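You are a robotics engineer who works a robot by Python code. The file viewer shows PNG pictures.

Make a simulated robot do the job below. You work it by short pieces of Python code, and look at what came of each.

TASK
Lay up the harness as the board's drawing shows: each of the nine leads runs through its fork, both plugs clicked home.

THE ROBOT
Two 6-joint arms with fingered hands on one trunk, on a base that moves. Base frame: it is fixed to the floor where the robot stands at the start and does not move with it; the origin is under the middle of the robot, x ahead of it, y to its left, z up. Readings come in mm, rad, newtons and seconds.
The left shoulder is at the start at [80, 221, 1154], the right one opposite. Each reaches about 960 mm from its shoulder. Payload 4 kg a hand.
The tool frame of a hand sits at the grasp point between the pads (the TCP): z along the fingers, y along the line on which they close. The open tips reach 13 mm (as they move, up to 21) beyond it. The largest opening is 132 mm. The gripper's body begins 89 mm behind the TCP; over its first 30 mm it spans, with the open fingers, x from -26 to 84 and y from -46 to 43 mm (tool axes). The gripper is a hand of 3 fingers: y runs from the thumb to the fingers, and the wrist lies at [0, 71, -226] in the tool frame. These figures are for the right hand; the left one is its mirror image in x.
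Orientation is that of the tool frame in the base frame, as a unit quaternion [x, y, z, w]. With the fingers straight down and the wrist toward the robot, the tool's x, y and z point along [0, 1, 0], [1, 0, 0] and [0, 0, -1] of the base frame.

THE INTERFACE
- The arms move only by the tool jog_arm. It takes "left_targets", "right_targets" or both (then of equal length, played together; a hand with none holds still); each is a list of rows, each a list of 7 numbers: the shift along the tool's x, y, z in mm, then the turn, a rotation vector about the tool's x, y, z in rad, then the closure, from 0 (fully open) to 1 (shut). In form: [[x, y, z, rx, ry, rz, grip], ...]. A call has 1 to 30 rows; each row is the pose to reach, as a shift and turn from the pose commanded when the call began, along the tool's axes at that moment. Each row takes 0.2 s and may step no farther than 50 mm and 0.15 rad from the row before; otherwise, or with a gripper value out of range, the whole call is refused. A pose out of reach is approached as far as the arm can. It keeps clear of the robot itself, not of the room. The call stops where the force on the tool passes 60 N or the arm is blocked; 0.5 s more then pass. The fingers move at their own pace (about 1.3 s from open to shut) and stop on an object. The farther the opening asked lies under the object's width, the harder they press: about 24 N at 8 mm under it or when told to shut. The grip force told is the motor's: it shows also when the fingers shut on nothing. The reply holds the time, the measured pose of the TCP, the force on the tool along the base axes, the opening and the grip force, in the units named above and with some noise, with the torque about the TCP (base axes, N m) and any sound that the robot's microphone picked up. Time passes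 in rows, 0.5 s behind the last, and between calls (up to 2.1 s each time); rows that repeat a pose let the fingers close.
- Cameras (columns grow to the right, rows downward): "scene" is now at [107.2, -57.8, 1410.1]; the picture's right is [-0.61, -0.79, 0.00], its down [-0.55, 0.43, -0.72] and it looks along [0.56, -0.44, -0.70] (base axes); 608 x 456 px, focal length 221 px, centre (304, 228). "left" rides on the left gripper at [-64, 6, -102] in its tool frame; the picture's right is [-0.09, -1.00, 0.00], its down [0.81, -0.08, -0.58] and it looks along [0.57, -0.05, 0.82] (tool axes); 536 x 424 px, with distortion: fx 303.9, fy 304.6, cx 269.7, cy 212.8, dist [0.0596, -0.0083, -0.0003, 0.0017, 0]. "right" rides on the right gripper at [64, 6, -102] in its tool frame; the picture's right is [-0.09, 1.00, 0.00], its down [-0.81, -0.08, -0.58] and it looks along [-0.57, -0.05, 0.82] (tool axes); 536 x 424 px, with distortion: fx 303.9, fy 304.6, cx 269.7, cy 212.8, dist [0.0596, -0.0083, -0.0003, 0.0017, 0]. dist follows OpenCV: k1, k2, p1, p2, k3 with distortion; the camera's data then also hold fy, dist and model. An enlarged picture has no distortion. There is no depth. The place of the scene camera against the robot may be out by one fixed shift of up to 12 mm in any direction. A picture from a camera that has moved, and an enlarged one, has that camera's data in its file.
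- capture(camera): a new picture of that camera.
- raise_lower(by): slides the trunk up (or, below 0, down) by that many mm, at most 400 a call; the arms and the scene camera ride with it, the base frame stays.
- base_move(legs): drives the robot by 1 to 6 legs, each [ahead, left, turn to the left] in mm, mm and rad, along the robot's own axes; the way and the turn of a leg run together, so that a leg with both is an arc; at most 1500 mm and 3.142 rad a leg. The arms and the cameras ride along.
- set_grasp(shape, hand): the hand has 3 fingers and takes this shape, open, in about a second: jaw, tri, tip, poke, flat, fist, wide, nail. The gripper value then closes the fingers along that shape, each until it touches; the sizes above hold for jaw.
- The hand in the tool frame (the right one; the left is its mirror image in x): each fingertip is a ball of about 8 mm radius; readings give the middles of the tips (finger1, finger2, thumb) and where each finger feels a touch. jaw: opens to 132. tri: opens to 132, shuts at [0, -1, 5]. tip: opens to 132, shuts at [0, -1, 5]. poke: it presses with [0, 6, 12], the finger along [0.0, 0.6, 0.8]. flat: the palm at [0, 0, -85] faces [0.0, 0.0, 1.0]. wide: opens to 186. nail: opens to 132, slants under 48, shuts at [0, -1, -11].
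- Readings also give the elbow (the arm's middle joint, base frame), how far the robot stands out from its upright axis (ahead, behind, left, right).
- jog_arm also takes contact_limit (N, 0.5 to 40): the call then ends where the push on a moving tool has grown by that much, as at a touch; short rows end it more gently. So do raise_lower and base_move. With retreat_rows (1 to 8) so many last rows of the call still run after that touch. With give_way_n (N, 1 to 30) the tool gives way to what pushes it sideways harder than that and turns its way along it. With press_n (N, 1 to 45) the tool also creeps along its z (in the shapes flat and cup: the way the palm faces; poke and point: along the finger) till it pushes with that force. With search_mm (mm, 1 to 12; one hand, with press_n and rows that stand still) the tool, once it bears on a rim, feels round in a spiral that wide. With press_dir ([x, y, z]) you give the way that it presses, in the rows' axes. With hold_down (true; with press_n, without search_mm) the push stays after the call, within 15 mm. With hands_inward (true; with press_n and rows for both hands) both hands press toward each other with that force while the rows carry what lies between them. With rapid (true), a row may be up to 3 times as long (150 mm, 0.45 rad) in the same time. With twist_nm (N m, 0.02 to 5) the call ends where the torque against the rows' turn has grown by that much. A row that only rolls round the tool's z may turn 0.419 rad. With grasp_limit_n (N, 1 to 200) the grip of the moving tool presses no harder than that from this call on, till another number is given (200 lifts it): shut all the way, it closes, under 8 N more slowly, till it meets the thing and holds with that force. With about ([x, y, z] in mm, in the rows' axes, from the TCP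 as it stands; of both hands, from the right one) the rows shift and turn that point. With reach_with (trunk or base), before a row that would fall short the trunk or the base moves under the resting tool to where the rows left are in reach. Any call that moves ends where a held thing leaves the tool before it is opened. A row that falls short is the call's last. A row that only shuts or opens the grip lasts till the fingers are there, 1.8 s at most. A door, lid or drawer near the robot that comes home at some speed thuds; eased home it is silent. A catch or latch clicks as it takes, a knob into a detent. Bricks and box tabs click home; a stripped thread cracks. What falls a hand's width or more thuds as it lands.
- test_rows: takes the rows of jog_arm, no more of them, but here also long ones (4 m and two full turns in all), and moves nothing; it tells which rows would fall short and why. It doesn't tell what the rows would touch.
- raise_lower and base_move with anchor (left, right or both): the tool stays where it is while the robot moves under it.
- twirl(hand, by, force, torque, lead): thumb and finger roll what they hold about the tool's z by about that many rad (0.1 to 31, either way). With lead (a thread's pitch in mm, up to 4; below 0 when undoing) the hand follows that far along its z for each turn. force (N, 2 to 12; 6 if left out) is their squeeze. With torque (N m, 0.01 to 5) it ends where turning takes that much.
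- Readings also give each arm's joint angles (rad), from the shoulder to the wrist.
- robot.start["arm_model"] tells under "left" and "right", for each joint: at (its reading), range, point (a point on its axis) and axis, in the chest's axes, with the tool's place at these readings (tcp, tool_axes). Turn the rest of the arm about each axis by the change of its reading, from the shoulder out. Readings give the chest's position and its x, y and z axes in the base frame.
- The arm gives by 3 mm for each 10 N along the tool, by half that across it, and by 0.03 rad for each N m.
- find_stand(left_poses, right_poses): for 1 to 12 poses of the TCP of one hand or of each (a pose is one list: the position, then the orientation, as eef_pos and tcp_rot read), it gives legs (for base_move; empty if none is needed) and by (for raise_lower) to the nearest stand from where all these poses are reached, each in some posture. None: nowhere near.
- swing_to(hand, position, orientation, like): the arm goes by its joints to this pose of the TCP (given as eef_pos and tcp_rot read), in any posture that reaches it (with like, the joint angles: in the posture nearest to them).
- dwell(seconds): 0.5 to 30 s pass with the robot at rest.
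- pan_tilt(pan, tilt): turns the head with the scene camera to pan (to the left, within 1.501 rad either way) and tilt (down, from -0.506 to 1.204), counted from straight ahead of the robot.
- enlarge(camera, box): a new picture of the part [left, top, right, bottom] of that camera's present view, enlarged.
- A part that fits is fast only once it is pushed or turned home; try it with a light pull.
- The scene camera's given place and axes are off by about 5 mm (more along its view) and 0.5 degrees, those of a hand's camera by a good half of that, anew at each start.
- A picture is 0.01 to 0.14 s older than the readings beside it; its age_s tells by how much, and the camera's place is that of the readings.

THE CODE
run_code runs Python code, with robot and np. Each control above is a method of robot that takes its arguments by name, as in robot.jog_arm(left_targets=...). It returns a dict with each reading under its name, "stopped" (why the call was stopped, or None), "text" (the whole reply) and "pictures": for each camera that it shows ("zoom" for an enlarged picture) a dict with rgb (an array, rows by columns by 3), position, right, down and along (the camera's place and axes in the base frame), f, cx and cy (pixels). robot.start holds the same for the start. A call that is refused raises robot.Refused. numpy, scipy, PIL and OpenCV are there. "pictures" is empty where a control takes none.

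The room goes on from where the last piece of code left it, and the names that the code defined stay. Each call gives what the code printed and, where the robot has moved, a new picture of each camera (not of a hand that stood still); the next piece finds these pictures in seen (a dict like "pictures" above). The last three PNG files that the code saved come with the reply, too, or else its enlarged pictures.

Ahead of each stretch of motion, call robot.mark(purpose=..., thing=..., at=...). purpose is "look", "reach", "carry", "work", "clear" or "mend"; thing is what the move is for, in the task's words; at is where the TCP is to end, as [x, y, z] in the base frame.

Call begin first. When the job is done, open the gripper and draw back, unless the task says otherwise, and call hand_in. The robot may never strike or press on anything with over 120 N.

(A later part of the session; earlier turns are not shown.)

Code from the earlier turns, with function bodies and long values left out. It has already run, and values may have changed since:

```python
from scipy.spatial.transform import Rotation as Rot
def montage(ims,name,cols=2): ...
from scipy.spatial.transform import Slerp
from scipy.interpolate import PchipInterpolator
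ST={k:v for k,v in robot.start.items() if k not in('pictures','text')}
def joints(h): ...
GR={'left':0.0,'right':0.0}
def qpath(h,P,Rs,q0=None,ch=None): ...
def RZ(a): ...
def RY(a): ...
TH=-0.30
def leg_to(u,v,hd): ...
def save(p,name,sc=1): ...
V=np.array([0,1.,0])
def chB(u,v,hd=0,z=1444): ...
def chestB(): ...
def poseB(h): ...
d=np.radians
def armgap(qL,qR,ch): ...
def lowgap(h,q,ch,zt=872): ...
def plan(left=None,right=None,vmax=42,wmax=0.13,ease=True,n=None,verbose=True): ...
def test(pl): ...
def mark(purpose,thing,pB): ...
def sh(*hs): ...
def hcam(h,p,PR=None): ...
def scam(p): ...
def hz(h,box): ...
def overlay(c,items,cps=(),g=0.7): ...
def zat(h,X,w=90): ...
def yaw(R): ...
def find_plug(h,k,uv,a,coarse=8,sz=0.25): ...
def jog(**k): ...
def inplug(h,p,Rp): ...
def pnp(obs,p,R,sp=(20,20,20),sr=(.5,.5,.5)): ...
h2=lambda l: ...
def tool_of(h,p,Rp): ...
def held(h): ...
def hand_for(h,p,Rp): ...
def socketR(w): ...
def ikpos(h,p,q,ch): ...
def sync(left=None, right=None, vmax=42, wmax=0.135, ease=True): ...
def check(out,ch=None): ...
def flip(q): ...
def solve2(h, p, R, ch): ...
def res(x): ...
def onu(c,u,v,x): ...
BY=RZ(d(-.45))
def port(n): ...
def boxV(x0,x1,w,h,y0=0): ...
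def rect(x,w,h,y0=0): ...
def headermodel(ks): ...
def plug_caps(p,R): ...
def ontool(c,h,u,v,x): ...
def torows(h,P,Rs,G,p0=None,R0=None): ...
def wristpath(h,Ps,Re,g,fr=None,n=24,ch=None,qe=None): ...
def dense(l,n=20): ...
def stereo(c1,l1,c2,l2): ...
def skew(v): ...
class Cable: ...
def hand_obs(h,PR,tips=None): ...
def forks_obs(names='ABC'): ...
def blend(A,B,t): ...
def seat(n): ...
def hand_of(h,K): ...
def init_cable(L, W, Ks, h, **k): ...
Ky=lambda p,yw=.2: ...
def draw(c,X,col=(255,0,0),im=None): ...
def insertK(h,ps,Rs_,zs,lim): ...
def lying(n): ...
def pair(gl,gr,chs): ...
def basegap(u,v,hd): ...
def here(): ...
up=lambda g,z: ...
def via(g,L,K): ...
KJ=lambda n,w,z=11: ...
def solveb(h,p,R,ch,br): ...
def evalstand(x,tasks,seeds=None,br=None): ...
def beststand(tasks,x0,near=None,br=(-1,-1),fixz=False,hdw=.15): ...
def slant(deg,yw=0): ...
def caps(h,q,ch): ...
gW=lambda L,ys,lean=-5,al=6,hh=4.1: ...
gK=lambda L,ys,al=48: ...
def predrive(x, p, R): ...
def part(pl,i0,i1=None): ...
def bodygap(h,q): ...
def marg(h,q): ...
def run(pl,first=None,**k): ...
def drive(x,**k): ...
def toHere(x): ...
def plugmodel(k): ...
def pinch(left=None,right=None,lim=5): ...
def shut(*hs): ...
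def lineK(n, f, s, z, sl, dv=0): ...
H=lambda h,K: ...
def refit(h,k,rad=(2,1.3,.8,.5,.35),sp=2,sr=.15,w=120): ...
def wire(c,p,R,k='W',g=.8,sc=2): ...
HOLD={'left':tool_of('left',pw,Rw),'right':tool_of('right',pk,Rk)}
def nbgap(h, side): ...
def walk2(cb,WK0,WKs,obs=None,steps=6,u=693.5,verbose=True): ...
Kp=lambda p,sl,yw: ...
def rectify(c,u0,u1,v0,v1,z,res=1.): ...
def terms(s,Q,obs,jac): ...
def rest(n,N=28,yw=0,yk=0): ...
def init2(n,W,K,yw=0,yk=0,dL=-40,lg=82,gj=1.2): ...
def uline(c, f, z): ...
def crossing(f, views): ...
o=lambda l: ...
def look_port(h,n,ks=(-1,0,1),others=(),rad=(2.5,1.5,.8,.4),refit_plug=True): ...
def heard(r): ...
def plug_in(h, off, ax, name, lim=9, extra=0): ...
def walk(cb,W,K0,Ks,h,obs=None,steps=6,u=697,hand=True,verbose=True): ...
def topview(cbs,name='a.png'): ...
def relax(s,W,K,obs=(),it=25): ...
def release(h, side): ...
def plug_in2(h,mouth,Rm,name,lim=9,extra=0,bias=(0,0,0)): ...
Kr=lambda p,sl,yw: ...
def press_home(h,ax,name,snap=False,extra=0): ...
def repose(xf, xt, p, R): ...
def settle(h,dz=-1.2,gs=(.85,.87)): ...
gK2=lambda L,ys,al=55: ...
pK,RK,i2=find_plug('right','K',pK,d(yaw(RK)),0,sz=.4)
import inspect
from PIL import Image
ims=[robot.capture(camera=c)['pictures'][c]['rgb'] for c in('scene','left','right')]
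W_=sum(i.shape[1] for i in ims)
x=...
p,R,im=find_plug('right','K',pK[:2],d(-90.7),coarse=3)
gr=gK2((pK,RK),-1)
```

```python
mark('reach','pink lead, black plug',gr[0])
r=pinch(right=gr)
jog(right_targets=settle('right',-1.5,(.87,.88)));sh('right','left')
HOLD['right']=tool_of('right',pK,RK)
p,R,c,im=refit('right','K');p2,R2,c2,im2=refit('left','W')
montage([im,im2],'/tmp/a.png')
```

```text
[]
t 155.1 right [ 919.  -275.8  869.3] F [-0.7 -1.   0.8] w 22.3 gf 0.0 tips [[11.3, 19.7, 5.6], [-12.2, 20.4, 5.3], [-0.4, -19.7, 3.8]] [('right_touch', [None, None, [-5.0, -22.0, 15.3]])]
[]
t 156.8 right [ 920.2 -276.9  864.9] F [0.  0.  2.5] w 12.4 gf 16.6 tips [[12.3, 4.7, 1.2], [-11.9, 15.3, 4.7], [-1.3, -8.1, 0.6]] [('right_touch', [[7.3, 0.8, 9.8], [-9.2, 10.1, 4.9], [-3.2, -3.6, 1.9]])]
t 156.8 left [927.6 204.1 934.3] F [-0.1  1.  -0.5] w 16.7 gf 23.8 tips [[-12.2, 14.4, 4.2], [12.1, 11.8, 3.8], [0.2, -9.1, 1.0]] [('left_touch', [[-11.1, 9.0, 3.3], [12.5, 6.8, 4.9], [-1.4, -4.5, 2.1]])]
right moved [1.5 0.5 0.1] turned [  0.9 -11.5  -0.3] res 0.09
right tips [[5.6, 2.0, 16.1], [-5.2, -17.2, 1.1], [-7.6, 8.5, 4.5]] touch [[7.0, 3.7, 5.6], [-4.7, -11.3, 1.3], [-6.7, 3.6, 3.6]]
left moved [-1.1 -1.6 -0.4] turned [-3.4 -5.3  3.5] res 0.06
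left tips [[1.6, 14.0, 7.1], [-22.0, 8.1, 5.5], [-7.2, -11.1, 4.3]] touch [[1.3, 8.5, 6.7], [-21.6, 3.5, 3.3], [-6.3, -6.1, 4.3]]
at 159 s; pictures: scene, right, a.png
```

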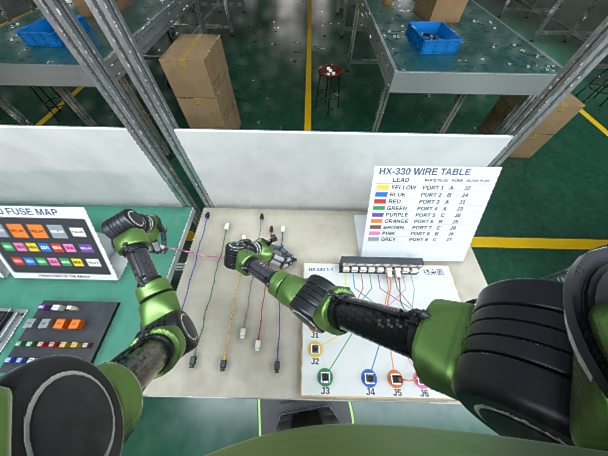

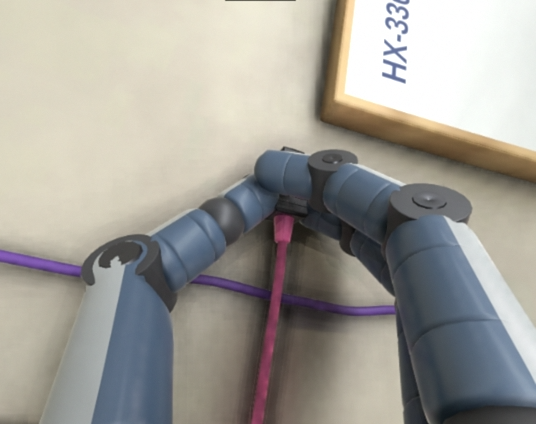

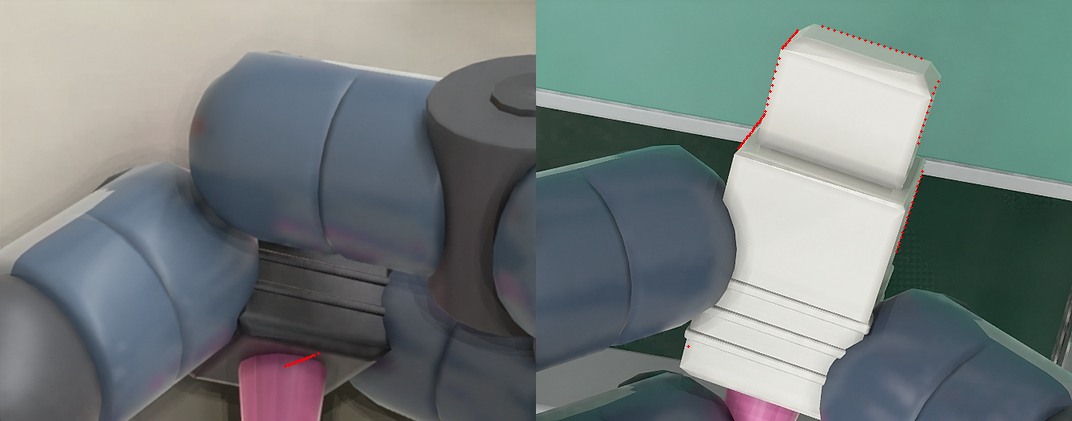

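```python
HOLD['right']=tool_of('right',pK,RK)
print(held('left'),held('right'))
Khold=Kr([700,-1080,1080],40,-45);Klay=Kr([480,-490,1020],70,-30)
S8=seat(8);pre8=(S8[0]+[-30,0,25],S8[1])
tasks=[dict(left=H('left',S8),right=H('right',Khold)),dict(left=H('left',pre8),right=H('right',Khold)),dict(right=H('right',Klay)),dict(right=H('right',KJ(6,-V))),dict(right=H('right',KJ(6,-V,40)))]
xs=beststand(tasks,(130,-830,-.1,1460),near=(130,-800,-.1,1459.5),br=(-1,-1),fixz=True)
print(joints('left').round(2),joints('right').round(2))
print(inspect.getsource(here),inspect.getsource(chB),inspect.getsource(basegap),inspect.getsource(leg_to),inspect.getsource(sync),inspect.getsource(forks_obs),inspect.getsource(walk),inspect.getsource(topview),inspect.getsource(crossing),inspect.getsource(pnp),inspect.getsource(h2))
```

```text
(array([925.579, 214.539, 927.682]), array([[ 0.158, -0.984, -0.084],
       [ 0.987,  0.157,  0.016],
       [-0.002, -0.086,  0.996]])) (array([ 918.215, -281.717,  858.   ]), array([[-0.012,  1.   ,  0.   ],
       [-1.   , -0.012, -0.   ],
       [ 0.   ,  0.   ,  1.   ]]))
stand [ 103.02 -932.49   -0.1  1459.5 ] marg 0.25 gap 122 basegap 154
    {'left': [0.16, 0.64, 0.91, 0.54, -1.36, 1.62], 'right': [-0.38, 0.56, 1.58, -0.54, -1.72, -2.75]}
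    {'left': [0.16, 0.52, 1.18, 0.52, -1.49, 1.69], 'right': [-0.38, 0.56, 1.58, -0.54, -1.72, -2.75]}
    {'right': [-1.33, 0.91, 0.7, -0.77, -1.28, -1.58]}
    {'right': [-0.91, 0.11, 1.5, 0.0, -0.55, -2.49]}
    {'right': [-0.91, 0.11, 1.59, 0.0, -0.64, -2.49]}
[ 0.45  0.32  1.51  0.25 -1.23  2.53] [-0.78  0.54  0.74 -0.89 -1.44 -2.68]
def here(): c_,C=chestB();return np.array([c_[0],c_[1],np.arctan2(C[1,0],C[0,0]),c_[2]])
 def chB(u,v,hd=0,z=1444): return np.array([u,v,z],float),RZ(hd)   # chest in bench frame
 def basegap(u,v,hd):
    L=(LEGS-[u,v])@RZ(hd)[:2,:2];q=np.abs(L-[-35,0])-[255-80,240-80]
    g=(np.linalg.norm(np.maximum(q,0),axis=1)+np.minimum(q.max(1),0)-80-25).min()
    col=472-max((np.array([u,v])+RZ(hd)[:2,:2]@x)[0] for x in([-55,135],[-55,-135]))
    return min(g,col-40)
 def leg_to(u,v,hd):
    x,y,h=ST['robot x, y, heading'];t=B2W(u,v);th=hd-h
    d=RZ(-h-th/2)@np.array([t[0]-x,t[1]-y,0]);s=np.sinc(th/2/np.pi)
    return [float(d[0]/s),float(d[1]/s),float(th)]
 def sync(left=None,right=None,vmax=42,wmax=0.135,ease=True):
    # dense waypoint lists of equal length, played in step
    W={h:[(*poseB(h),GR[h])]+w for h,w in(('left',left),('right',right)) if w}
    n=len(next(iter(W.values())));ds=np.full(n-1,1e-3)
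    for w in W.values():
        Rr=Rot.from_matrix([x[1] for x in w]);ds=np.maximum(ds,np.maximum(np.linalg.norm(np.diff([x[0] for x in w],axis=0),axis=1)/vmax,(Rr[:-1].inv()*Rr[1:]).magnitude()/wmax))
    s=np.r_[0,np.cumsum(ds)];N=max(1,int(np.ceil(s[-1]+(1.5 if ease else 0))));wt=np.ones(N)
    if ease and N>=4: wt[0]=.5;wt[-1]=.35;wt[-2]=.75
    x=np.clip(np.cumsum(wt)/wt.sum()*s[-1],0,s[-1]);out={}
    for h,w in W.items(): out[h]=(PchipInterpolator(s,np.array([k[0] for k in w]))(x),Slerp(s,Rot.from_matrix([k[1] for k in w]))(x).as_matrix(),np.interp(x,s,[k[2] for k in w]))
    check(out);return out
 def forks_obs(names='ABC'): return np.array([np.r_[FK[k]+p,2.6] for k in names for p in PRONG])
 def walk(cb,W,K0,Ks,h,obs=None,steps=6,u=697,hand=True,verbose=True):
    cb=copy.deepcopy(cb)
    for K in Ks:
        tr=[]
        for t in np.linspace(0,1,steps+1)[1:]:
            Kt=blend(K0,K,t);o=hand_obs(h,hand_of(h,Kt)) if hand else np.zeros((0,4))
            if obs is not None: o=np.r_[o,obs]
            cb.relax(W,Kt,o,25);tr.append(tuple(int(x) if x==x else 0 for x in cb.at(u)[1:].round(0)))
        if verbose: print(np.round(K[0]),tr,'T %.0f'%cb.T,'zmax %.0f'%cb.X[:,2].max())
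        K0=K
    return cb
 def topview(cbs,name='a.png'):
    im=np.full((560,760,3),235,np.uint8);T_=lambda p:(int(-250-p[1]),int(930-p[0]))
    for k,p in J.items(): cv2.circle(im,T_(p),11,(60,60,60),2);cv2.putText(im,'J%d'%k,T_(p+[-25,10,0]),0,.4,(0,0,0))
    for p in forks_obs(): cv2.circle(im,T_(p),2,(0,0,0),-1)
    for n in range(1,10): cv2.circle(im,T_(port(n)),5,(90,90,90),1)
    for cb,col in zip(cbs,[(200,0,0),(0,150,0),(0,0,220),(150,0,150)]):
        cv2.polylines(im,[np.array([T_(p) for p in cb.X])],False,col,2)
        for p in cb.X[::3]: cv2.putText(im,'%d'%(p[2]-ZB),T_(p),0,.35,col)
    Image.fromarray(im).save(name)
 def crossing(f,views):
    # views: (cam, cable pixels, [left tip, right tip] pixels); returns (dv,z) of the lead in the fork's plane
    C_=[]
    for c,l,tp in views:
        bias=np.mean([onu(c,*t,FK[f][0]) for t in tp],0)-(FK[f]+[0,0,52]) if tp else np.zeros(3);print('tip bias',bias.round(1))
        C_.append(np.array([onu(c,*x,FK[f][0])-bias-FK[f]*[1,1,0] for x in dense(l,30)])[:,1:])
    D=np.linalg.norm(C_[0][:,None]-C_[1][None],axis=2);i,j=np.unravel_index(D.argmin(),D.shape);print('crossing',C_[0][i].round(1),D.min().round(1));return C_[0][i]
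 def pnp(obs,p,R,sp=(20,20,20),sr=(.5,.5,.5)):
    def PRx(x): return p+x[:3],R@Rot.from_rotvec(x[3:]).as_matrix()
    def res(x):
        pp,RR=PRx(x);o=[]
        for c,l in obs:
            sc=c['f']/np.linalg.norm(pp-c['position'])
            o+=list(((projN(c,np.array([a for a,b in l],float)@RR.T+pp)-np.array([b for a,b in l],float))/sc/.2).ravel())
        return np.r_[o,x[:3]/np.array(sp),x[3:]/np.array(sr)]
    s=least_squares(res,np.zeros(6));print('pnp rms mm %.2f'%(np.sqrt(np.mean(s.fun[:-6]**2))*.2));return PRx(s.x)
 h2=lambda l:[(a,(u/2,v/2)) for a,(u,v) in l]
at 159 s; pictures: none, as the robot has not moved
```

```python
xs=np.array([110,-915,-.1,1459.5]);print(evalstand(xs,tasks,None,dict(left=-1,right=-1))[:2])
Wc=(np.array([710,-700,1130.]),BY@RZ(d(15)));Kc=Kr([620,-1075,1150],30,-35)
cb=init2('pink',Wc,Kc,dL=-39);print('carry zmin',cb.X[:,2].min(), cb.T)
cb2,tr=walk2(cb,(Wc,Kc),[(pre8,Khold),(S8,Khold)],forks_obs());print(cb2.X.round(0)[::2])
topview([cb,cb2],'/tmp/a.png')
gl=predrive(xs,*H('left',Wc));grr=predrive(xs,*H('right',Kc));print(gl[0],grr[0])
pl_,pr_=poseB('left'),poseB('right')
wl=wristpath('left',[pl_[0]+[0,-25,45],(pl_[0]+gl[0])/2+[0,-25,40],gl[0]],gl[1],1,fr=[.1,.55,1])
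wr=wristpath('right',[pr_[0]+[-3,8,60],(pr_[0]+grr[0])/2+[0,0,50],grr[0]],grr[1],1,fr=[.03,.5,1])
pl=sync(wl,wr)
```

```text
(np.float64(0.22128893251536855), np.float64(121.84180234085363))
carry zmin 1032.3274254774703 272.94023031902844
[ 816. -715.  924.] [  700. -1080.  1080.] [(-711, 1093), (-719, 1052), (-738, 1005), (-781, 957), (0, 0), (0, 0)] T 370
[ 846. -715.  899.] [  700. -1080.  1080.] [(0, 0), (0, 0), (0, 0), (0, 0), (0, 0), (0, 0)] T 422
[[  825.  -715.   899.]
 [  793.  -724.   898.]
 [  772.  -750.   897.]
 [  758.  -781.   900.]
 [  751.  -812.   907.]
 [  748.  -844.   918.]
 [  745.  -873.   934.]
 [  742.  -900.   953.]
 [  741.  -925.   975.]
 [  744.  -949.   999.]
 [  742.  -970.  1025.]
 [  741.  -991.  1051.]
 [  734. -1013.  1075.]
 [  727. -1039.  1094.]
 [  711. -1068.  1092.]]
[ 942.47    15.838 1136.259] [ 962.864 -361.026 1158.386]
END NOT IN REACH right 0.10559123262376266 [-0.451  0.498  1.898 -0.644 -1.99  -3.002]
left rows 18 ikerr 0.000 marg 0.00 dq 0.13 low 144 qend [ 0.13  0.44  1.98  0.49 -2.    2.26]
right rows 18 ikerr 0.404 marg -0.15 dq 0.28 low 22 qend [-0.45  0.5   1.9  -0.64 -1.99 -3.  ]
armgap 89 at 6
dist [483. 449. 422. 400. 383. 379. 379. 378. 378.]
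at 159 s; pictures: a.png
```

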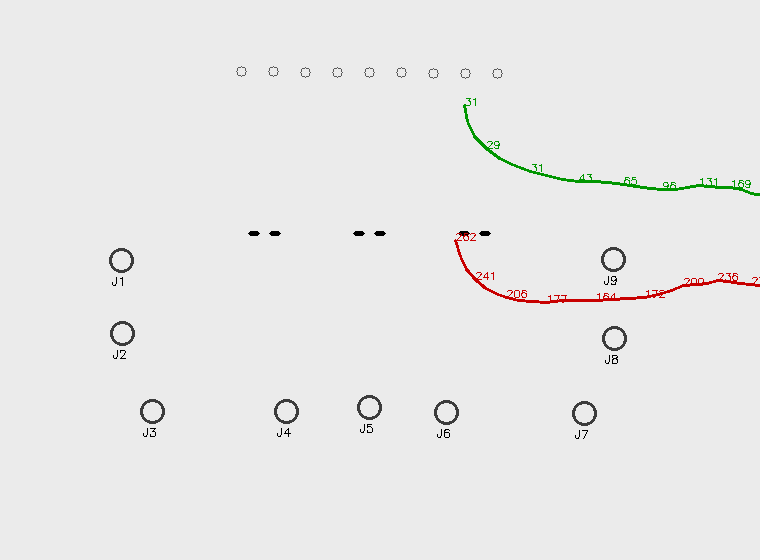

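```python
ch=chB(*xs)
for Wc in [(np.array([730,-705,1060.]),BY@RZ(d(10))),(np.array([730,-705,1070.]),BY@RZ(d(10))@RY(d(-15))),(np.array([730,-705,1090.]),BY@RZ(d(10))@RY(d(-20)))]:
    q,e=solveb('left',*H('left',Wc),ch,-1);print(q.round(2),round(e,3),marg('left',q))
for Kc in [Kr([640,-1075,1090],40,-45),Kr([640,-1075,1100],55,-40),Kr([630,-1080,1100],60,-30),Kr([630,-1080,1110],50,-20)]:
    q,e=solveb('right',*H('right',Kc),ch,-1);print(q.round(2),round(e,3),marg('right',q))
def drivetrack(x0,x1,P1s,n=8):
    # hand places along the drive (arc), for bench poses P1s wanted at stand x1
    c0,C0=chB(*x0);c1,C1=chB(*x1);lg=leg_to(x1[0],x1[1],x1[2]+TH);out=[]
    for t in np.linspace(0,1,n+1):
        th=lg[2]*t;dd=RZ(x0[2]+th/2)@np.array([lg[0]*t,lg[1]*t,0])*np.sinc(th/2/np.pi);C=RZ(x0[2]+th);c=c0+dd
        out.append(np.r_[np.concatenate([(c+C@C1.T@(p-c1))[:2] for p in P1s]),basegap(c[0],c[1],x0[2]+th)])
    return np.array(out).round()
print(drivetrack(here(),xs,[np.array([730,-705,1070.]),np.array([640,-1075,1100.])]))
```

```text
[ 0.13  0.37  1.84  0.49 -1.85  2.1 ] 0.0 0.16015040793790525
[ 0.11  0.22  2.03  0.43 -1.65  1.99] 0.0 0.35516958737470317
[ 0.1   0.19  2.1   0.41 -1.62  1.97] 0.0 0.3917696293438995
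[-0.39  0.41  1.86 -0.56 -1.85 -2.81] 0.0 0.16198452953493403
[-0.31  0.31  2.06 -0.33 -1.73 -2.78] 0.0 0.21945720277551972
[-0.23  0.24  2.15 -0.12 -1.66 -2.9 ] 0.0 0.10370839452854996
[-0.29  0.31  2.1  -0.16 -1.75 -3.1 ] 0.0 -0.10080717333802092
[[  970.    25.   980.  -356.    37.]
 [  951.   -69.   949.  -450.    72.]
 [  929.  -162.   915.  -542.   109.]
 [  905.  -254.   878.  -634.   149.]
 [  877.  -346.   838.  -724.   115.]
 [  846.  -436.   795.  -814.    67.]
 [  813.  -526.   749.  -901.    59.]
 [  776.  -614.   701.  -987.    96.]
 [  737.  -701.   650. -1072.   140.]]
at 159 s; pictures: none, as the robot has not moved
```

```python
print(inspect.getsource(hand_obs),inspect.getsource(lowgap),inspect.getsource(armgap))
Wc=(np.array([730,-705,1070.]),BY@RZ(d(10))@RY(d(-8)));Kc=Kr([620,-1075,1090],48,-45)
g=H('right',Kc);print(g[0],g[1].round(2));o=hand_obs('right',g);print(o.round(0))
print(drivetrack(here(),xs,[Kc[0],o[np.argmax(o[:,0]+o[:,3]),:3]]))
cb=init2('pink',Wc,Kc,dL=-39);print('carry zmin',cb.X[:,2].min(), cb.T, cb.X[::3].round(0))
gl=predrive(xs,*H('left',Wc));grr=predrive(xs,*H('right',Kc));print(gl[0],grr[0])
wl=wristpath('left',[pl_[0]+[0,-25,40],(pl_[0]+gl[0])/2+[0,-15,30],gl[0]],gl[1],1,fr=[.1,.55,1])
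wr=wristpath('right',[pr_[0]+[-3,8,60],(pr_[0]+grr[0])/2+[0,0,40],grr[0]],grr[1],1,fr=[.03,.5,1])
pl=sync(wl,wr)
```

```text
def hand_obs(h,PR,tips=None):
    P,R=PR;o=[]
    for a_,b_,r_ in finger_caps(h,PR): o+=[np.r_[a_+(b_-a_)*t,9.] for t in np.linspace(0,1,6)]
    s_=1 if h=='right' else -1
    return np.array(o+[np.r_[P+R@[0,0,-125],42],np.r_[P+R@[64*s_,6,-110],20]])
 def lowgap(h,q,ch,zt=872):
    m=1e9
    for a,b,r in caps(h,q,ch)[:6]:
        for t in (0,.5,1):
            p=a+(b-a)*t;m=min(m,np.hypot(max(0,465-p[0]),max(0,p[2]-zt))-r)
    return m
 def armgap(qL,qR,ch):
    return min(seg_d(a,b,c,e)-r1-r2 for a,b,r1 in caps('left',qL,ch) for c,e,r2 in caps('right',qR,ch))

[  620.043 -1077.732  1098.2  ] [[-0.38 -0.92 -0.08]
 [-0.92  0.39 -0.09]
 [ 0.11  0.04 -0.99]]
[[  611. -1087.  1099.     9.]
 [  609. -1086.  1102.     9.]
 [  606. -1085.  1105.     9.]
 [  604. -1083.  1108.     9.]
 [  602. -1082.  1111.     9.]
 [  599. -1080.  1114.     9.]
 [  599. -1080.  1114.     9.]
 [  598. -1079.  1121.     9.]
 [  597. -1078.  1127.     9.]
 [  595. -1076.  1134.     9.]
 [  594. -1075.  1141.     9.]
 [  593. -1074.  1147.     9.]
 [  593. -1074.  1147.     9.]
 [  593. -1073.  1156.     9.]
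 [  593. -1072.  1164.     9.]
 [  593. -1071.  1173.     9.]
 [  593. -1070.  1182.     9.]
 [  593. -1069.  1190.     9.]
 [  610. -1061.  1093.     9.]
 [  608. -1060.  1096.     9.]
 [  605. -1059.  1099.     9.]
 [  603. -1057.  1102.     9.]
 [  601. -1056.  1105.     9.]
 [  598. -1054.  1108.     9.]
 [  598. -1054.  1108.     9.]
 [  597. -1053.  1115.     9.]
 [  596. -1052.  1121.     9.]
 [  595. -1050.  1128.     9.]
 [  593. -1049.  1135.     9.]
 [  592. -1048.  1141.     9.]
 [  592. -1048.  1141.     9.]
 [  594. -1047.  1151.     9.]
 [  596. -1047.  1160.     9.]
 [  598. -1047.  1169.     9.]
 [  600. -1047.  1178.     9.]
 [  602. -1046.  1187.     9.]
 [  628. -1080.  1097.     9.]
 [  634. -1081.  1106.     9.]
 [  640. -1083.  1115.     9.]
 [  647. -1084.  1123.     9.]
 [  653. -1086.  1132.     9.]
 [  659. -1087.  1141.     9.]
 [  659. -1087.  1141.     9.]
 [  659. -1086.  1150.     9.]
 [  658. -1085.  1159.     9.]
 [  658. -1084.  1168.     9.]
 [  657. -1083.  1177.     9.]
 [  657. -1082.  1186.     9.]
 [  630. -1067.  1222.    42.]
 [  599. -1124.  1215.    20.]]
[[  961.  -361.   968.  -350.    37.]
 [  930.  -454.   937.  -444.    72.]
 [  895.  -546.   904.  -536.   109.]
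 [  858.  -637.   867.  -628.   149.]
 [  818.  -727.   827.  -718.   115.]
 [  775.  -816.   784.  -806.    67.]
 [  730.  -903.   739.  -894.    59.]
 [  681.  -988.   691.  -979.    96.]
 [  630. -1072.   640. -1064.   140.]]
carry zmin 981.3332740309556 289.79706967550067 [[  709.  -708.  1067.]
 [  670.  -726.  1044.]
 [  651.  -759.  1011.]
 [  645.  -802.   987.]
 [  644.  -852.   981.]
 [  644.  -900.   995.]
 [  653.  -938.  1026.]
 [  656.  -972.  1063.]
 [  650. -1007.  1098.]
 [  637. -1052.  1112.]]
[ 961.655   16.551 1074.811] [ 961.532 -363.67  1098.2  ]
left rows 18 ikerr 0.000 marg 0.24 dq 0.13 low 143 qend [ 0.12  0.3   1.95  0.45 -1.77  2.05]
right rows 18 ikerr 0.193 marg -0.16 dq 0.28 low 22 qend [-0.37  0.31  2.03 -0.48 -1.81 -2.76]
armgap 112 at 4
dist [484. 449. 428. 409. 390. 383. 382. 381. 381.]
at 159 s; pictures: none, as the robot has not moved
```

```python
Wc=(np.array([735,-695,1085.]),BY@RZ(d(15))@RY(d(-10)));Kc=Kr([625,-1105,1105],45,-45)
cb=init2('pink',Wc,Kc,dL=-39);print('carry zmin',cb.X[:,2].min(), cb.T)
gl=predrive(xs,*H('left',Wc));grr=predrive(xs,*H('right',Kc));print(gl[0],grr[0])
wl=wristpath('left',[pl_[0]+[0,-25,40],(pl_[0]+gl[0])/2+[0,-15,30],gl[0]],gl[1],1,fr=[.1,.55,1])
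wr=wristpath('right',[pr_[0]+[-3,8,60],(pr_[0]+grr[0])/2+[0,0,40],grr[0]],grr[1],1,fr=[.03,.5,1])
pl=sync(wl,wr)
Q,er=qpath('right',*pl['right'][:2],ch=chestB());print(np.c_[Q,er].round(2));print(pl['right'][0].round(0))
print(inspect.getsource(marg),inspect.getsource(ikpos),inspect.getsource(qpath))
```

```text
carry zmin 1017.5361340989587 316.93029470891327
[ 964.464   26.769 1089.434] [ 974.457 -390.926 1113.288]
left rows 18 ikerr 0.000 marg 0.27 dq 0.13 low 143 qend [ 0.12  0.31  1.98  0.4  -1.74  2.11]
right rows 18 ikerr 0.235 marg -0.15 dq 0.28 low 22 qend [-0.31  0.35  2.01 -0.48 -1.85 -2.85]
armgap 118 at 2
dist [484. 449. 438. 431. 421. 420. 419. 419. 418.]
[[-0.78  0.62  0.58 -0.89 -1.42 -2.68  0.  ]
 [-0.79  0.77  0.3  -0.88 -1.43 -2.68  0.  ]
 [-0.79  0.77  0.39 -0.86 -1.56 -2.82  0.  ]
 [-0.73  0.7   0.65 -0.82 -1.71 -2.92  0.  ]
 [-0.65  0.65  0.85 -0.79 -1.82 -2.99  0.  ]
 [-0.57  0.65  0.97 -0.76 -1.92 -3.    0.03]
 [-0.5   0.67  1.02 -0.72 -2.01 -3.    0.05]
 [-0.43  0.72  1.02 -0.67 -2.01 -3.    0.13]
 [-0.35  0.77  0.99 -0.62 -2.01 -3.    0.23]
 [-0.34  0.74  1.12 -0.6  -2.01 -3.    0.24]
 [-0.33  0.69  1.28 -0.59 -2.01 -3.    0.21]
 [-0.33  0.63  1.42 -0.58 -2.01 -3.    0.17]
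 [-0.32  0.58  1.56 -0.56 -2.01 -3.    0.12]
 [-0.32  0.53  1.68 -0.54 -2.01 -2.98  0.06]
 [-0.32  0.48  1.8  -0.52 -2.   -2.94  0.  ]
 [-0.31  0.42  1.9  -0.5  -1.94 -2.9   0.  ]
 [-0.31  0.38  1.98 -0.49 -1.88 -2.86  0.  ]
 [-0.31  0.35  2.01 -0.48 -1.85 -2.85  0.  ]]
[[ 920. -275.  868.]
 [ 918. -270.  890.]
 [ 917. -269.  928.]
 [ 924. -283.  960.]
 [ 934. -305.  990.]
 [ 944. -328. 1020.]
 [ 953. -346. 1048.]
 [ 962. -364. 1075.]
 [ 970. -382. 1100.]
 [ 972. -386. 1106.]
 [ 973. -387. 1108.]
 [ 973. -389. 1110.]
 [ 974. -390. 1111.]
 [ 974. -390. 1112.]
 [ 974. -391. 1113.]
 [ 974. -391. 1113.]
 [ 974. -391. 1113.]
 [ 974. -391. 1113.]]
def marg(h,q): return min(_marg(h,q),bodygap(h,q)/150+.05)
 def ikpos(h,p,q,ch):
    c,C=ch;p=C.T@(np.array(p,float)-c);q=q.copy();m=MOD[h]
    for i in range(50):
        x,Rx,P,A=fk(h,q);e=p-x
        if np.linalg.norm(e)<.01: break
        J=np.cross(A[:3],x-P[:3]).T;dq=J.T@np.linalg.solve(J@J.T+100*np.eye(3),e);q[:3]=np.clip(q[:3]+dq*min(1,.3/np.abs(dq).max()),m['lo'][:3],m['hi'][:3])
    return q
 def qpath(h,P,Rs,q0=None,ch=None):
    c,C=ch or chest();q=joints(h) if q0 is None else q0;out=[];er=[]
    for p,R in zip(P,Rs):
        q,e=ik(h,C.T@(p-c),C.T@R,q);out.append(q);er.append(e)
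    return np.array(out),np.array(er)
at 159 s; pictures: none, as the robot has not moved
```

```python
def blendpath(h,Ps,Re,g,fr,n=24):
    p0,R0=poseB(h);Ps=np.r_[[p0],np.array(Ps,float)];T_=np.linspace(0,1,len(Ps));f=PchipInterpolator(T_,Ps);S=Slerp([0,1],Rot.from_matrix([R0,Re]));G=np.r_[GR[h],np.broadcast_to(g,len(Ps)-1)]
    return [(f(t),S(np.clip(np.interp(t,T_,[0]+list(fr)),0,1)).as_matrix(),np.interp(t,T_,G)) for t in np.linspace(0,1,n+1)[1:]]
wr=blendpath('right',[pr_[0]+[-8,8,55],(pr_[0]+grr[0])/2+[-20,0,30],grr[0]],grr[1],1,fr=[.1,.6,1])
pl=sync(wl,wr)
Q,er=qpath('right',*pl['right'][:2],ch=chestB());print(np.c_[Q,er,pl['right'][0],pl['left'][0]].round(2))
test(pl)
```

```text
left rows 10 ikerr 0.000 marg 0.27 dq 0.14 low 153 qend [ 0.12  0.31  1.98  0.4  -1.74  2.11]
right rows 10 ikerr 0.000 marg 0.14 dq 0.22 low 43 qend [-0.31  0.35  2.01 -0.48 -1.85 -2.85]
armgap 110 at 1
dist [474. 444. 438. 429. 420.]
[[  -0.79    0.51    0.84   -0.87   -1.48   -2.71    0.    914.64 -270.69  881.99  927.6   199.09  947.18]
 [  -0.78    0.45    1.06   -0.84   -1.58   -2.79    0.    912.24 -268.92  920.16  927.6   178.99  974.48]
 [  -0.75    0.4     1.26   -0.81   -1.63   -2.8     0.    913.71 -277.25  942.63  929.9   163.71  990.6 ]
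 [  -0.69    0.34    1.46   -0.77   -1.67   -2.82    0.    917.55 -296.78  970.08  935.34  141.37 1010.04]
 [  -0.63    0.3     1.64   -0.72   -1.71   -2.84    0.    922.89 -319.56  998.9   941.81  116.98 1029.45]
 [  -0.56    0.28    1.79   -0.67   -1.75   -2.85    0.    929.35 -338.66 1026.61  947.48   94.53 1046.19]
 [  -0.49    0.28    1.89   -0.62   -1.79   -2.86    0.    940.29 -356.5  1055.5   953.04   71.86 1062.06]
 [  -0.4     0.31    1.96   -0.56   -1.82   -2.86    0.    955.19 -373.4  1083.46  958.52   49.99 1076.16]
 [  -0.34    0.34    2.     -0.51   -1.84   -2.85    0.    968.1  -385.47 1103.9   962.58   34.06 1085.48]
 [  -0.31    0.35    2.01   -0.48   -1.85   -2.85    0.    974.46 -390.93 1113.29  964.46   26.77 1089.43]]
every row is in reach
at 162 s; pictures: scene
```

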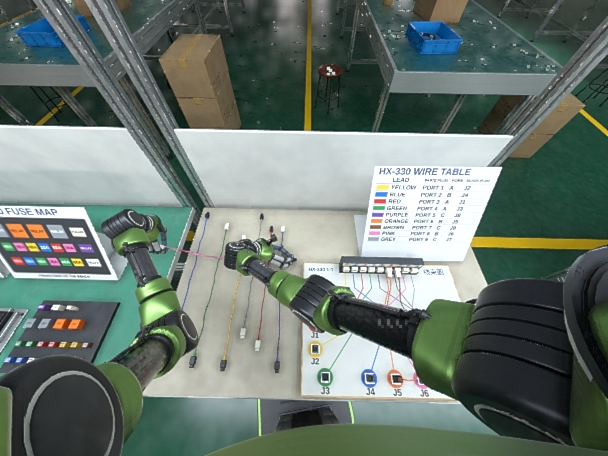

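```python
mark('carry','pink lead',gl[0])
r=run(pl);sh('left','right')
if not r['stopped'] and ST['left_gripper_width']>8 if 'left_gripper_width' in ST else not r['stopped']:
    print(drivetrack(here(),xs,[Wc[0],Kc[0]]))
    mark('carry','pink lead',H('left',Wc)[0]);drive(xs);sh('left','right')
```

```text
[]
t 165.4 left [ 963.    25.7 1091. ] F [-0.3 -0.4  0.6] w 16.1 gf 24.3 tips [[-12.2, 14.4, 4.2], [12.5, 11.2, 3.0], [0.2, -9.1, 1.0]] [('left_touch', [[-11.9, 9.2, 2.6], [12.1, 7.4, 5.6], [-0.4, -5.2, 2.0]])]
t 165.4 right [ 975.4 -391.1 1116. ] F [-0.1 -0.4  0.2] w 8.3 gf 24.2 tips [[11.8, -0.7, -0.5], [-11.8, 14.0, 5.4], [-0.2, -8.3, 2.5]] [('right_touch', [None, [-8.5, 10.4, 3.6], [-1.4, -4.6, 3.1]])]
[[  973.    35.   975.  -390.    36.]
 [  955.   -59.   943.  -484.    71.]
 [  933.  -152.   908.  -576.   108.]
 [  909.  -245.   870.  -667.   148.]
 [  882.  -336.   829.  -758.   114.]
 [  852.  -427.   785.  -846.    65.]
 [  818.  -517.   738.  -933.    57.]
 [  782.  -605.   688. -1019.    94.]
 [  743.  -692.   636. -1103.   139.]]
drive None [ 117.49 -920.91   -0.1  1459.6 ]
t 169.8 left [ 729.6 -704.  1092.5] F [ 0.2 -0.6  0. ] w 16.2 gf 24.0 tips [[-12.2, 14.4, 4.2], [12.5, 11.2, 3.0], [0.2, -9.1, 1.0]] [('left_touch', [[-10.6, 9.1, 3.7], [12.1, 6.6, 6.6], [-0.8, -5.7, 2.1]])]
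t 169.8 right [  633.  -1109.7  1115.3] F [-0.9  0.3  0.2] w 5.8 gf 23.8 tips [[12.3, -1.4, -0.1], [-11.8, 14.0, 5.4], [0.2, -8.8, 2.8]] [('right_touch', [None, [-8.7, 9.4, 3.1], [-2.2, -4.3, 2.2]])]
at 170 s; pictures: scene, right, left
```

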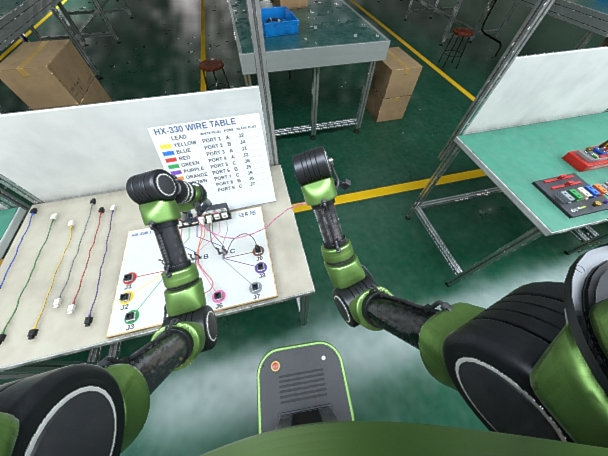

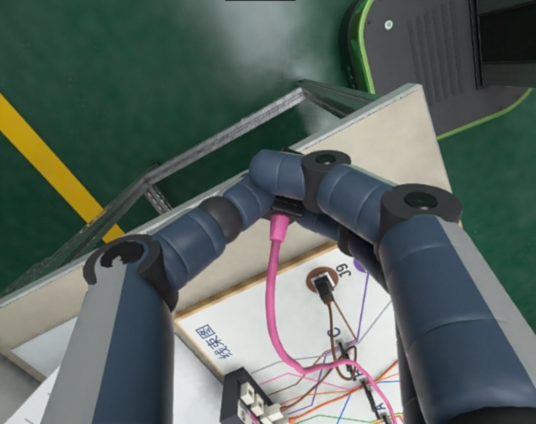

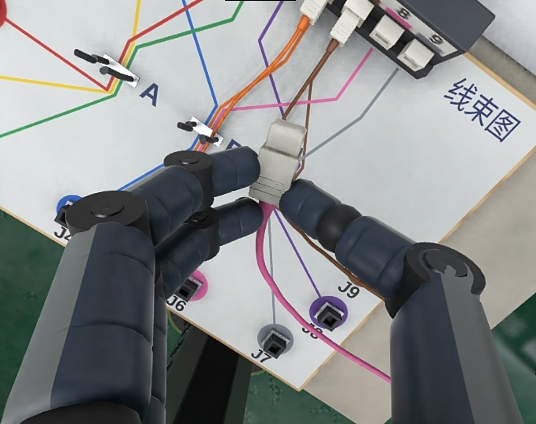

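```python
p,R,c,im=refit('left','W',sp=1.5,sr=.1)
Image.fromarray(wire(c,p,R,'W')).save('/tmp/a.png');cW=c
print(nbgap('left',1))
pk,Rk=held('right');cK=zat('right',pk-Rk[:,0]*6,110);Image.fromarray(wire(cK,pk,Rk,'K',.55)).save('/tmp/b.png')
```

```text
left moved [-0.8 -1.5  0.2] turned [-4.3 -8.5  2.8] res 0.10
left tips [[1.5, 13.9, 6.7], [-22.4, 6.8, 6.9], [-7.2, -11.3, 3.9]] touch [[0.7, 8.5, 5.8], [-21.5, 3.4, 2.3], [-6.8, -7.6, 3.7]]
[-0.2, 13.2, 29.1]
at 170 s; pictures: a.png, b.png
```

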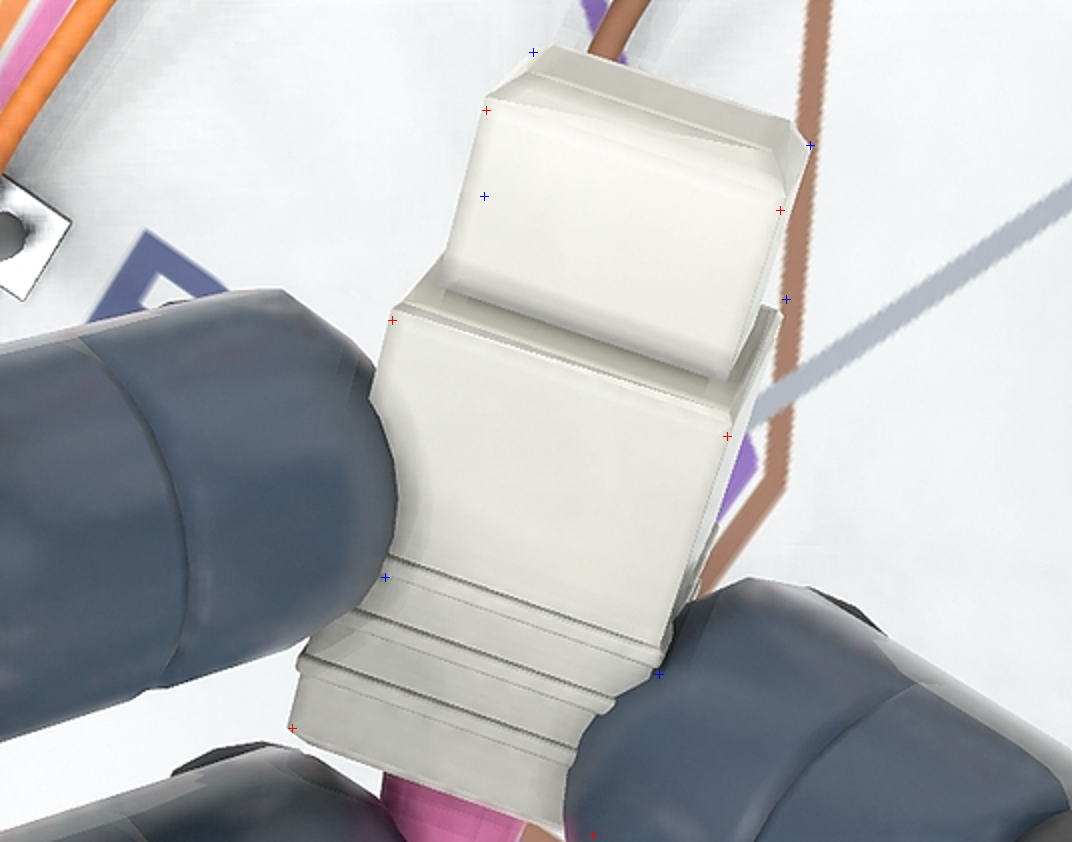

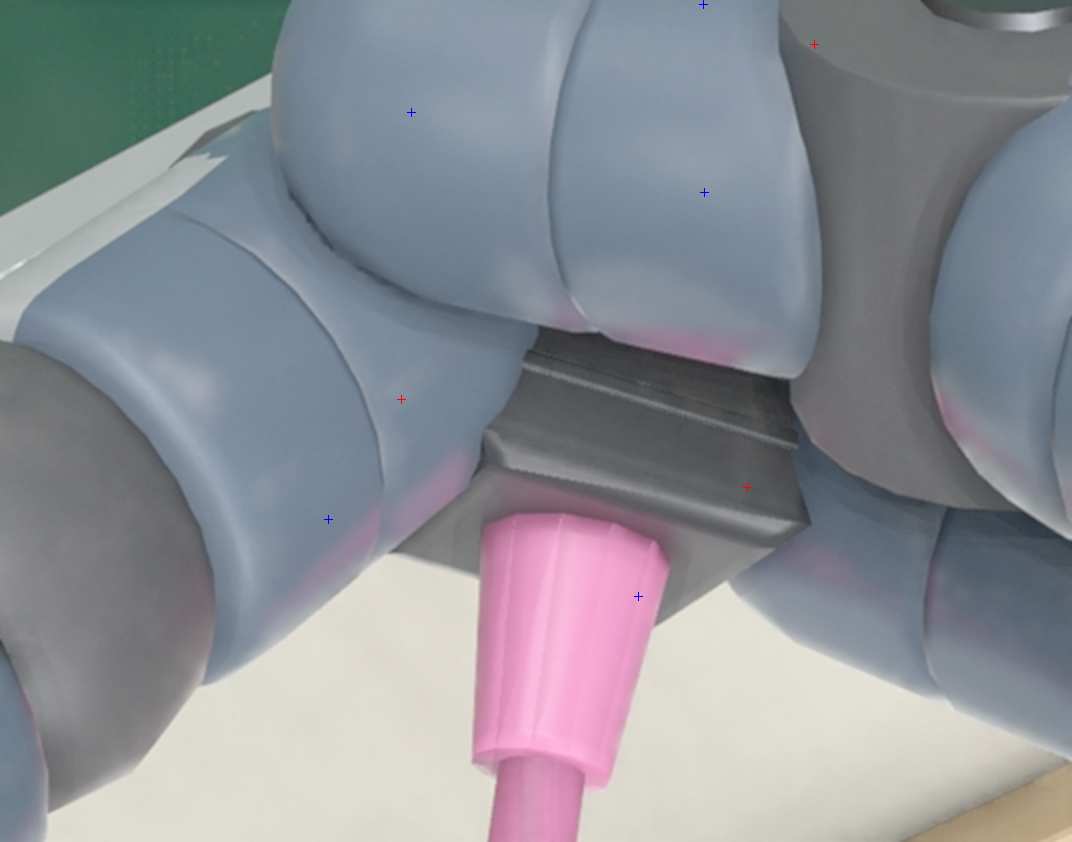

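```python
p,R=pnp([(cW,h2([((11,7.3,7.8),(396,308)),((11,-7.3,7.8),(731,424)),((11,-7.3,-7.8),(780,312)),((-9.6,7.3,7.8),(288,728)),((19.3,6.3,4.2),(487,98)),((19.3,-6.3,4.2),(785,198)),((19.3,-6.3,-4.2),(809,150)),((11,6.3,4.2),(445,283)),((11,-6.3,4.2),(731,377))]))],*held('left'),sp=(2,2,2),sr=(.2,.2,.2))
p0,R0=held('left');print((R0.T@(p-p0)).round(1),np.degrees(Rot.from_matrix(R0.T@R).as_rotvec()).round(1));inplug('left',p,R);print(nbgap('left',1))
Image.fromarray(wire(cW,p,R,'W')).save('/tmp/a.png')
pk2,Rk2=pnp([(cK,h2([((-11,6.1,6.6),(497,466)),((-11,-6.1,6.6),(772,543)),((-9.6,-7.3,7.8),(808,522)),((-9.6,7.3,7.8),(485,432)),((-9.6,7.3,-7.8),(392,551)),((-21.1,0,0),(541,768))]))],pk,Rk,sp=(2,2,2),sr=(.2,.2,.2))
print((Rk.T@(pk2-pk)).round(1),np.degrees(Rot.from_matrix(Rk.T@Rk2).as_rotvec()).round(1));inplug('right',pk2,Rk2)
Image.fromarray(wire(cK,pk2,Rk2,'K',.55)).save('/tmp/b.png')
```

```text
pnp rms mm 0.17
[-1.1 -1.5  0.1] [-4.2 -3.9  2.8]
left tips [[1.3, 13.9, 6.9], [-22.6, 6.9, 5.2], [-7.3, -11.3, 3.5]] touch [[0.5, 8.4, 6.0], [-21.3, 3.4, 0.7], [-6.8, -7.6, 3.3]]
[-0.2, 13.2, 29.1]
pnp rms mm 0.24
[ 1.1 -4.1 -4.8] [ 1.7  2.4 -1.3]
right tips [[-1.0, 12.6, 20.3], [-4.6, -11.3, 4.1], [-6.1, 14.4, 6.9]] touch [None, [-6.1, -5.8, 6.1], [-6.8, 9.3, 6.9]]
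at 170 s; pictures: a.png, b.png
```

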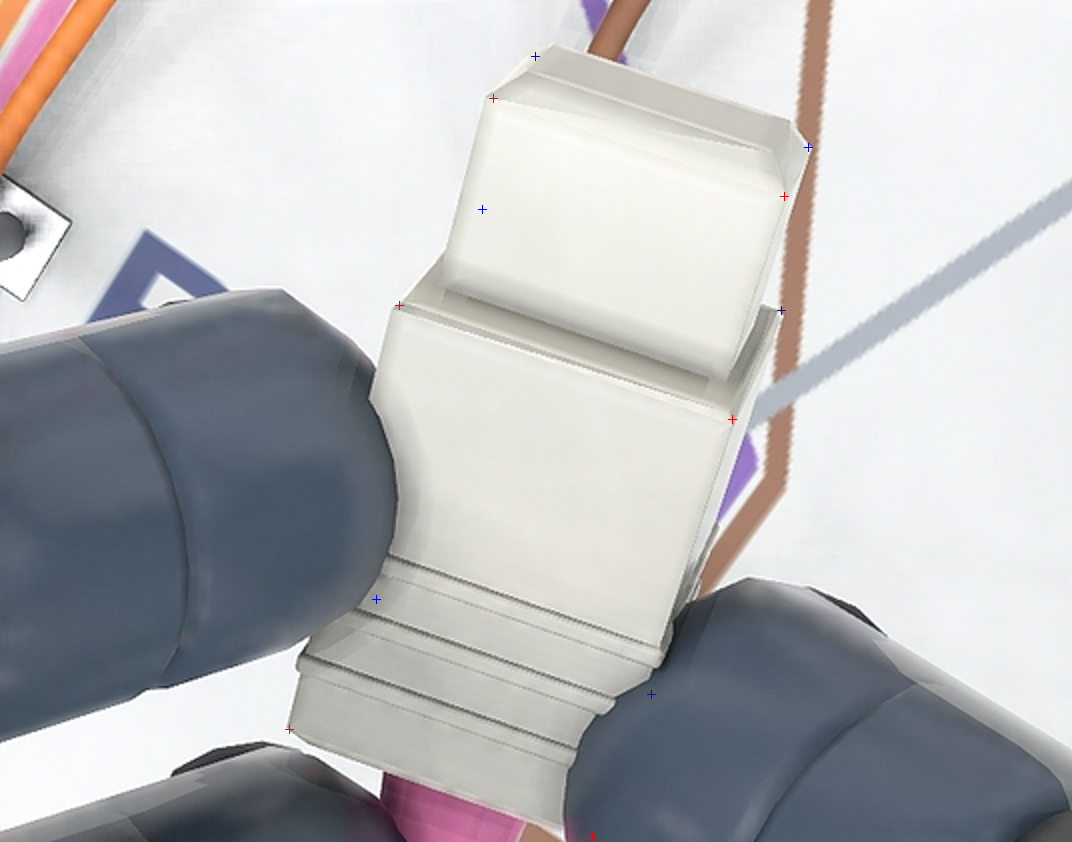

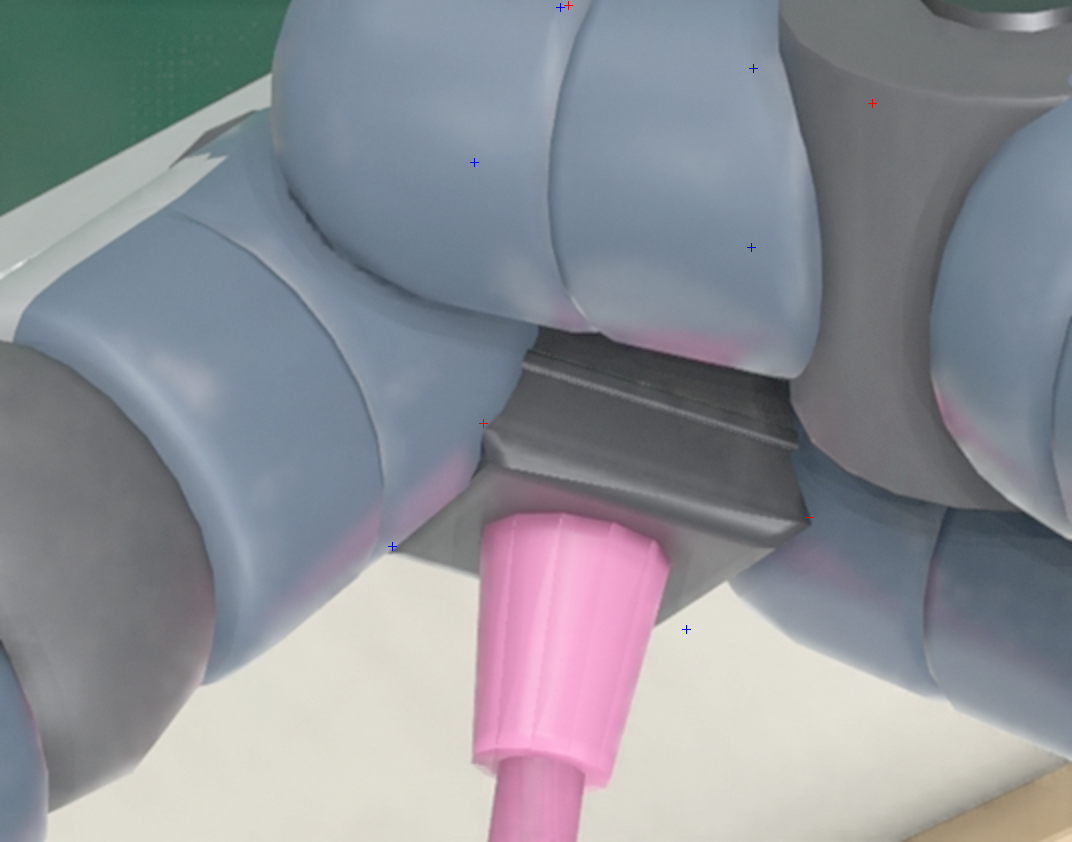

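```python
HOLD['left']=tool_of('left',p,R);print(nbgap('left',1))
HOLD['right']=tool_of('right',(pk+pk2)/2+Rk[:,1]*-.5,Rk2)
pre8=(S8[0]+BY@np.array([-17,-1.5,3]),S8[1])
g1=H('left',(S8[0]+[-40,-3,70],S8[1]));g2=H('left',(S8[0]+[-24,-2,16],S8[1]));g3=H('left',pre8);gh=H('right',Khold)
Kn=held('right');Wn=held('left')
cb=init2('pink',Wn,Kn,dL=-39)
cb2,tr=walk2(cb,(Wn,Kn),[((S8[0]+[-40,-3,70],S8[1]),blend(Kn,Khold,.75)),(pre8,Khold)],forks_obs())
pl=plan(left=[(*g1,1),(*g2,1),(*g3,1)],right=[(*gh,1)])
print(pl['left'][0].round(0))
```

```text
[-0.2, 10.7, 27.6]
[ 806. -718.  969.] [  683. -1086.  1086.] [(-731, 1043), (-748, 1015), (-771, 987), (-903, 981), (-1065, 1109), (0, 0)] T 340
[ 829. -716.  902.] [  700. -1080.  1080.] [(0, 0), (0, 0), (0, 0), (0, 0), (0, 0), (0, 0)] T 403
left rows 7 ikerr 0.000 marg 0.27 dq 0.20 low 102 qend [ 0.1   0.59  1.03  0.45 -1.47  1.67]
right rows 7 ikerr 0.000 marg 0.15 dq 0.07 low 219 qend [-0.36  0.53  1.63 -0.53 -1.75 -2.83]
armgap 231
[[ 741. -708. 1078.]
 [ 761. -714. 1048.]
 [ 779. -719. 1016.]
 [ 795. -721.  982.]
 [ 805. -720.  947.]
 [ 814. -720.  920.]
 [ 820. -719.  909.]]
at 170 s; pictures: none, as the robot has not moved
```

```python
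p_,R_,pp,ims=look_port('left',8,ks=(-1,0),others=(7,6),refit_plug=False)
Image.fromarray(ims[1]).save('/tmp/a.png')
```

```text
plug moved in hand [0. 0. 0.] rot [ -2.4 -14.6  17.6] res 0.00 0.00 port off [-1.  -1.1  1.6] nose tip - port [-98.7  23.3 191.9]
at 170 s; pictures: a.png
```

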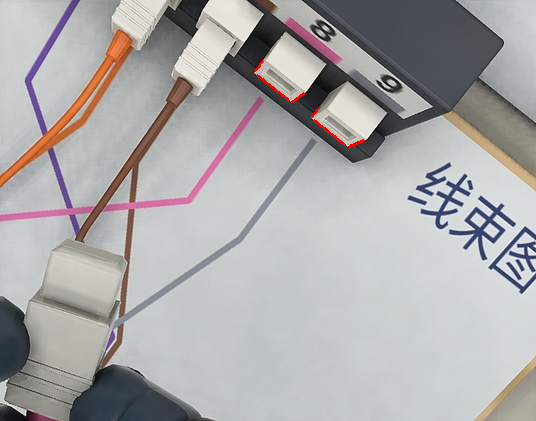

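```python
mark('carry','pink lead, white plug to port 8',g3[0])
r=run(pl);sh('left','right')
p,R,pp,ims=look_port('left',8,ks=(-1,0),others=(7,6))
montage(ims,'/tmp/a.png')
```

```text
[]
t 172.2 left [ 820.  -720.   905.1] F [-0.9 -0.4  0. ] w 16.1 gf 24.3 tips [[-11.8, 14.7, 3.6], [11.9, 11.1, 3.0], [0.2, -9.1, 1.0]] [('left_touch', [[-11.1, 9.1, 2.9], [12.7, 6.9, 6.9], [-1.4, -5.1, 1.9]])]
t 172.2 right [  705.  -1083.8  1089.9] F [1.1 0.2 0.3] w 5.8 gf 23.4 tips [[12.3, -1.4, -0.1], [-11.8, 14.0, 5.4], [0.2, -8.8, 2.8]] [('right_touch', [None, [-10.0, 9.1, 4.2], [-2.2, -3.7, 3.6]])]
plug moved in hand [0.4 0.  0.1] rot [-0.7 -0.2  0.4] res 0.05 0.00 port off [-1.6 -1.1 -1. ] nose tip - port [-6.  -1.3  0.2]
at 173 s; pictures: scene, right, left, a.png
```

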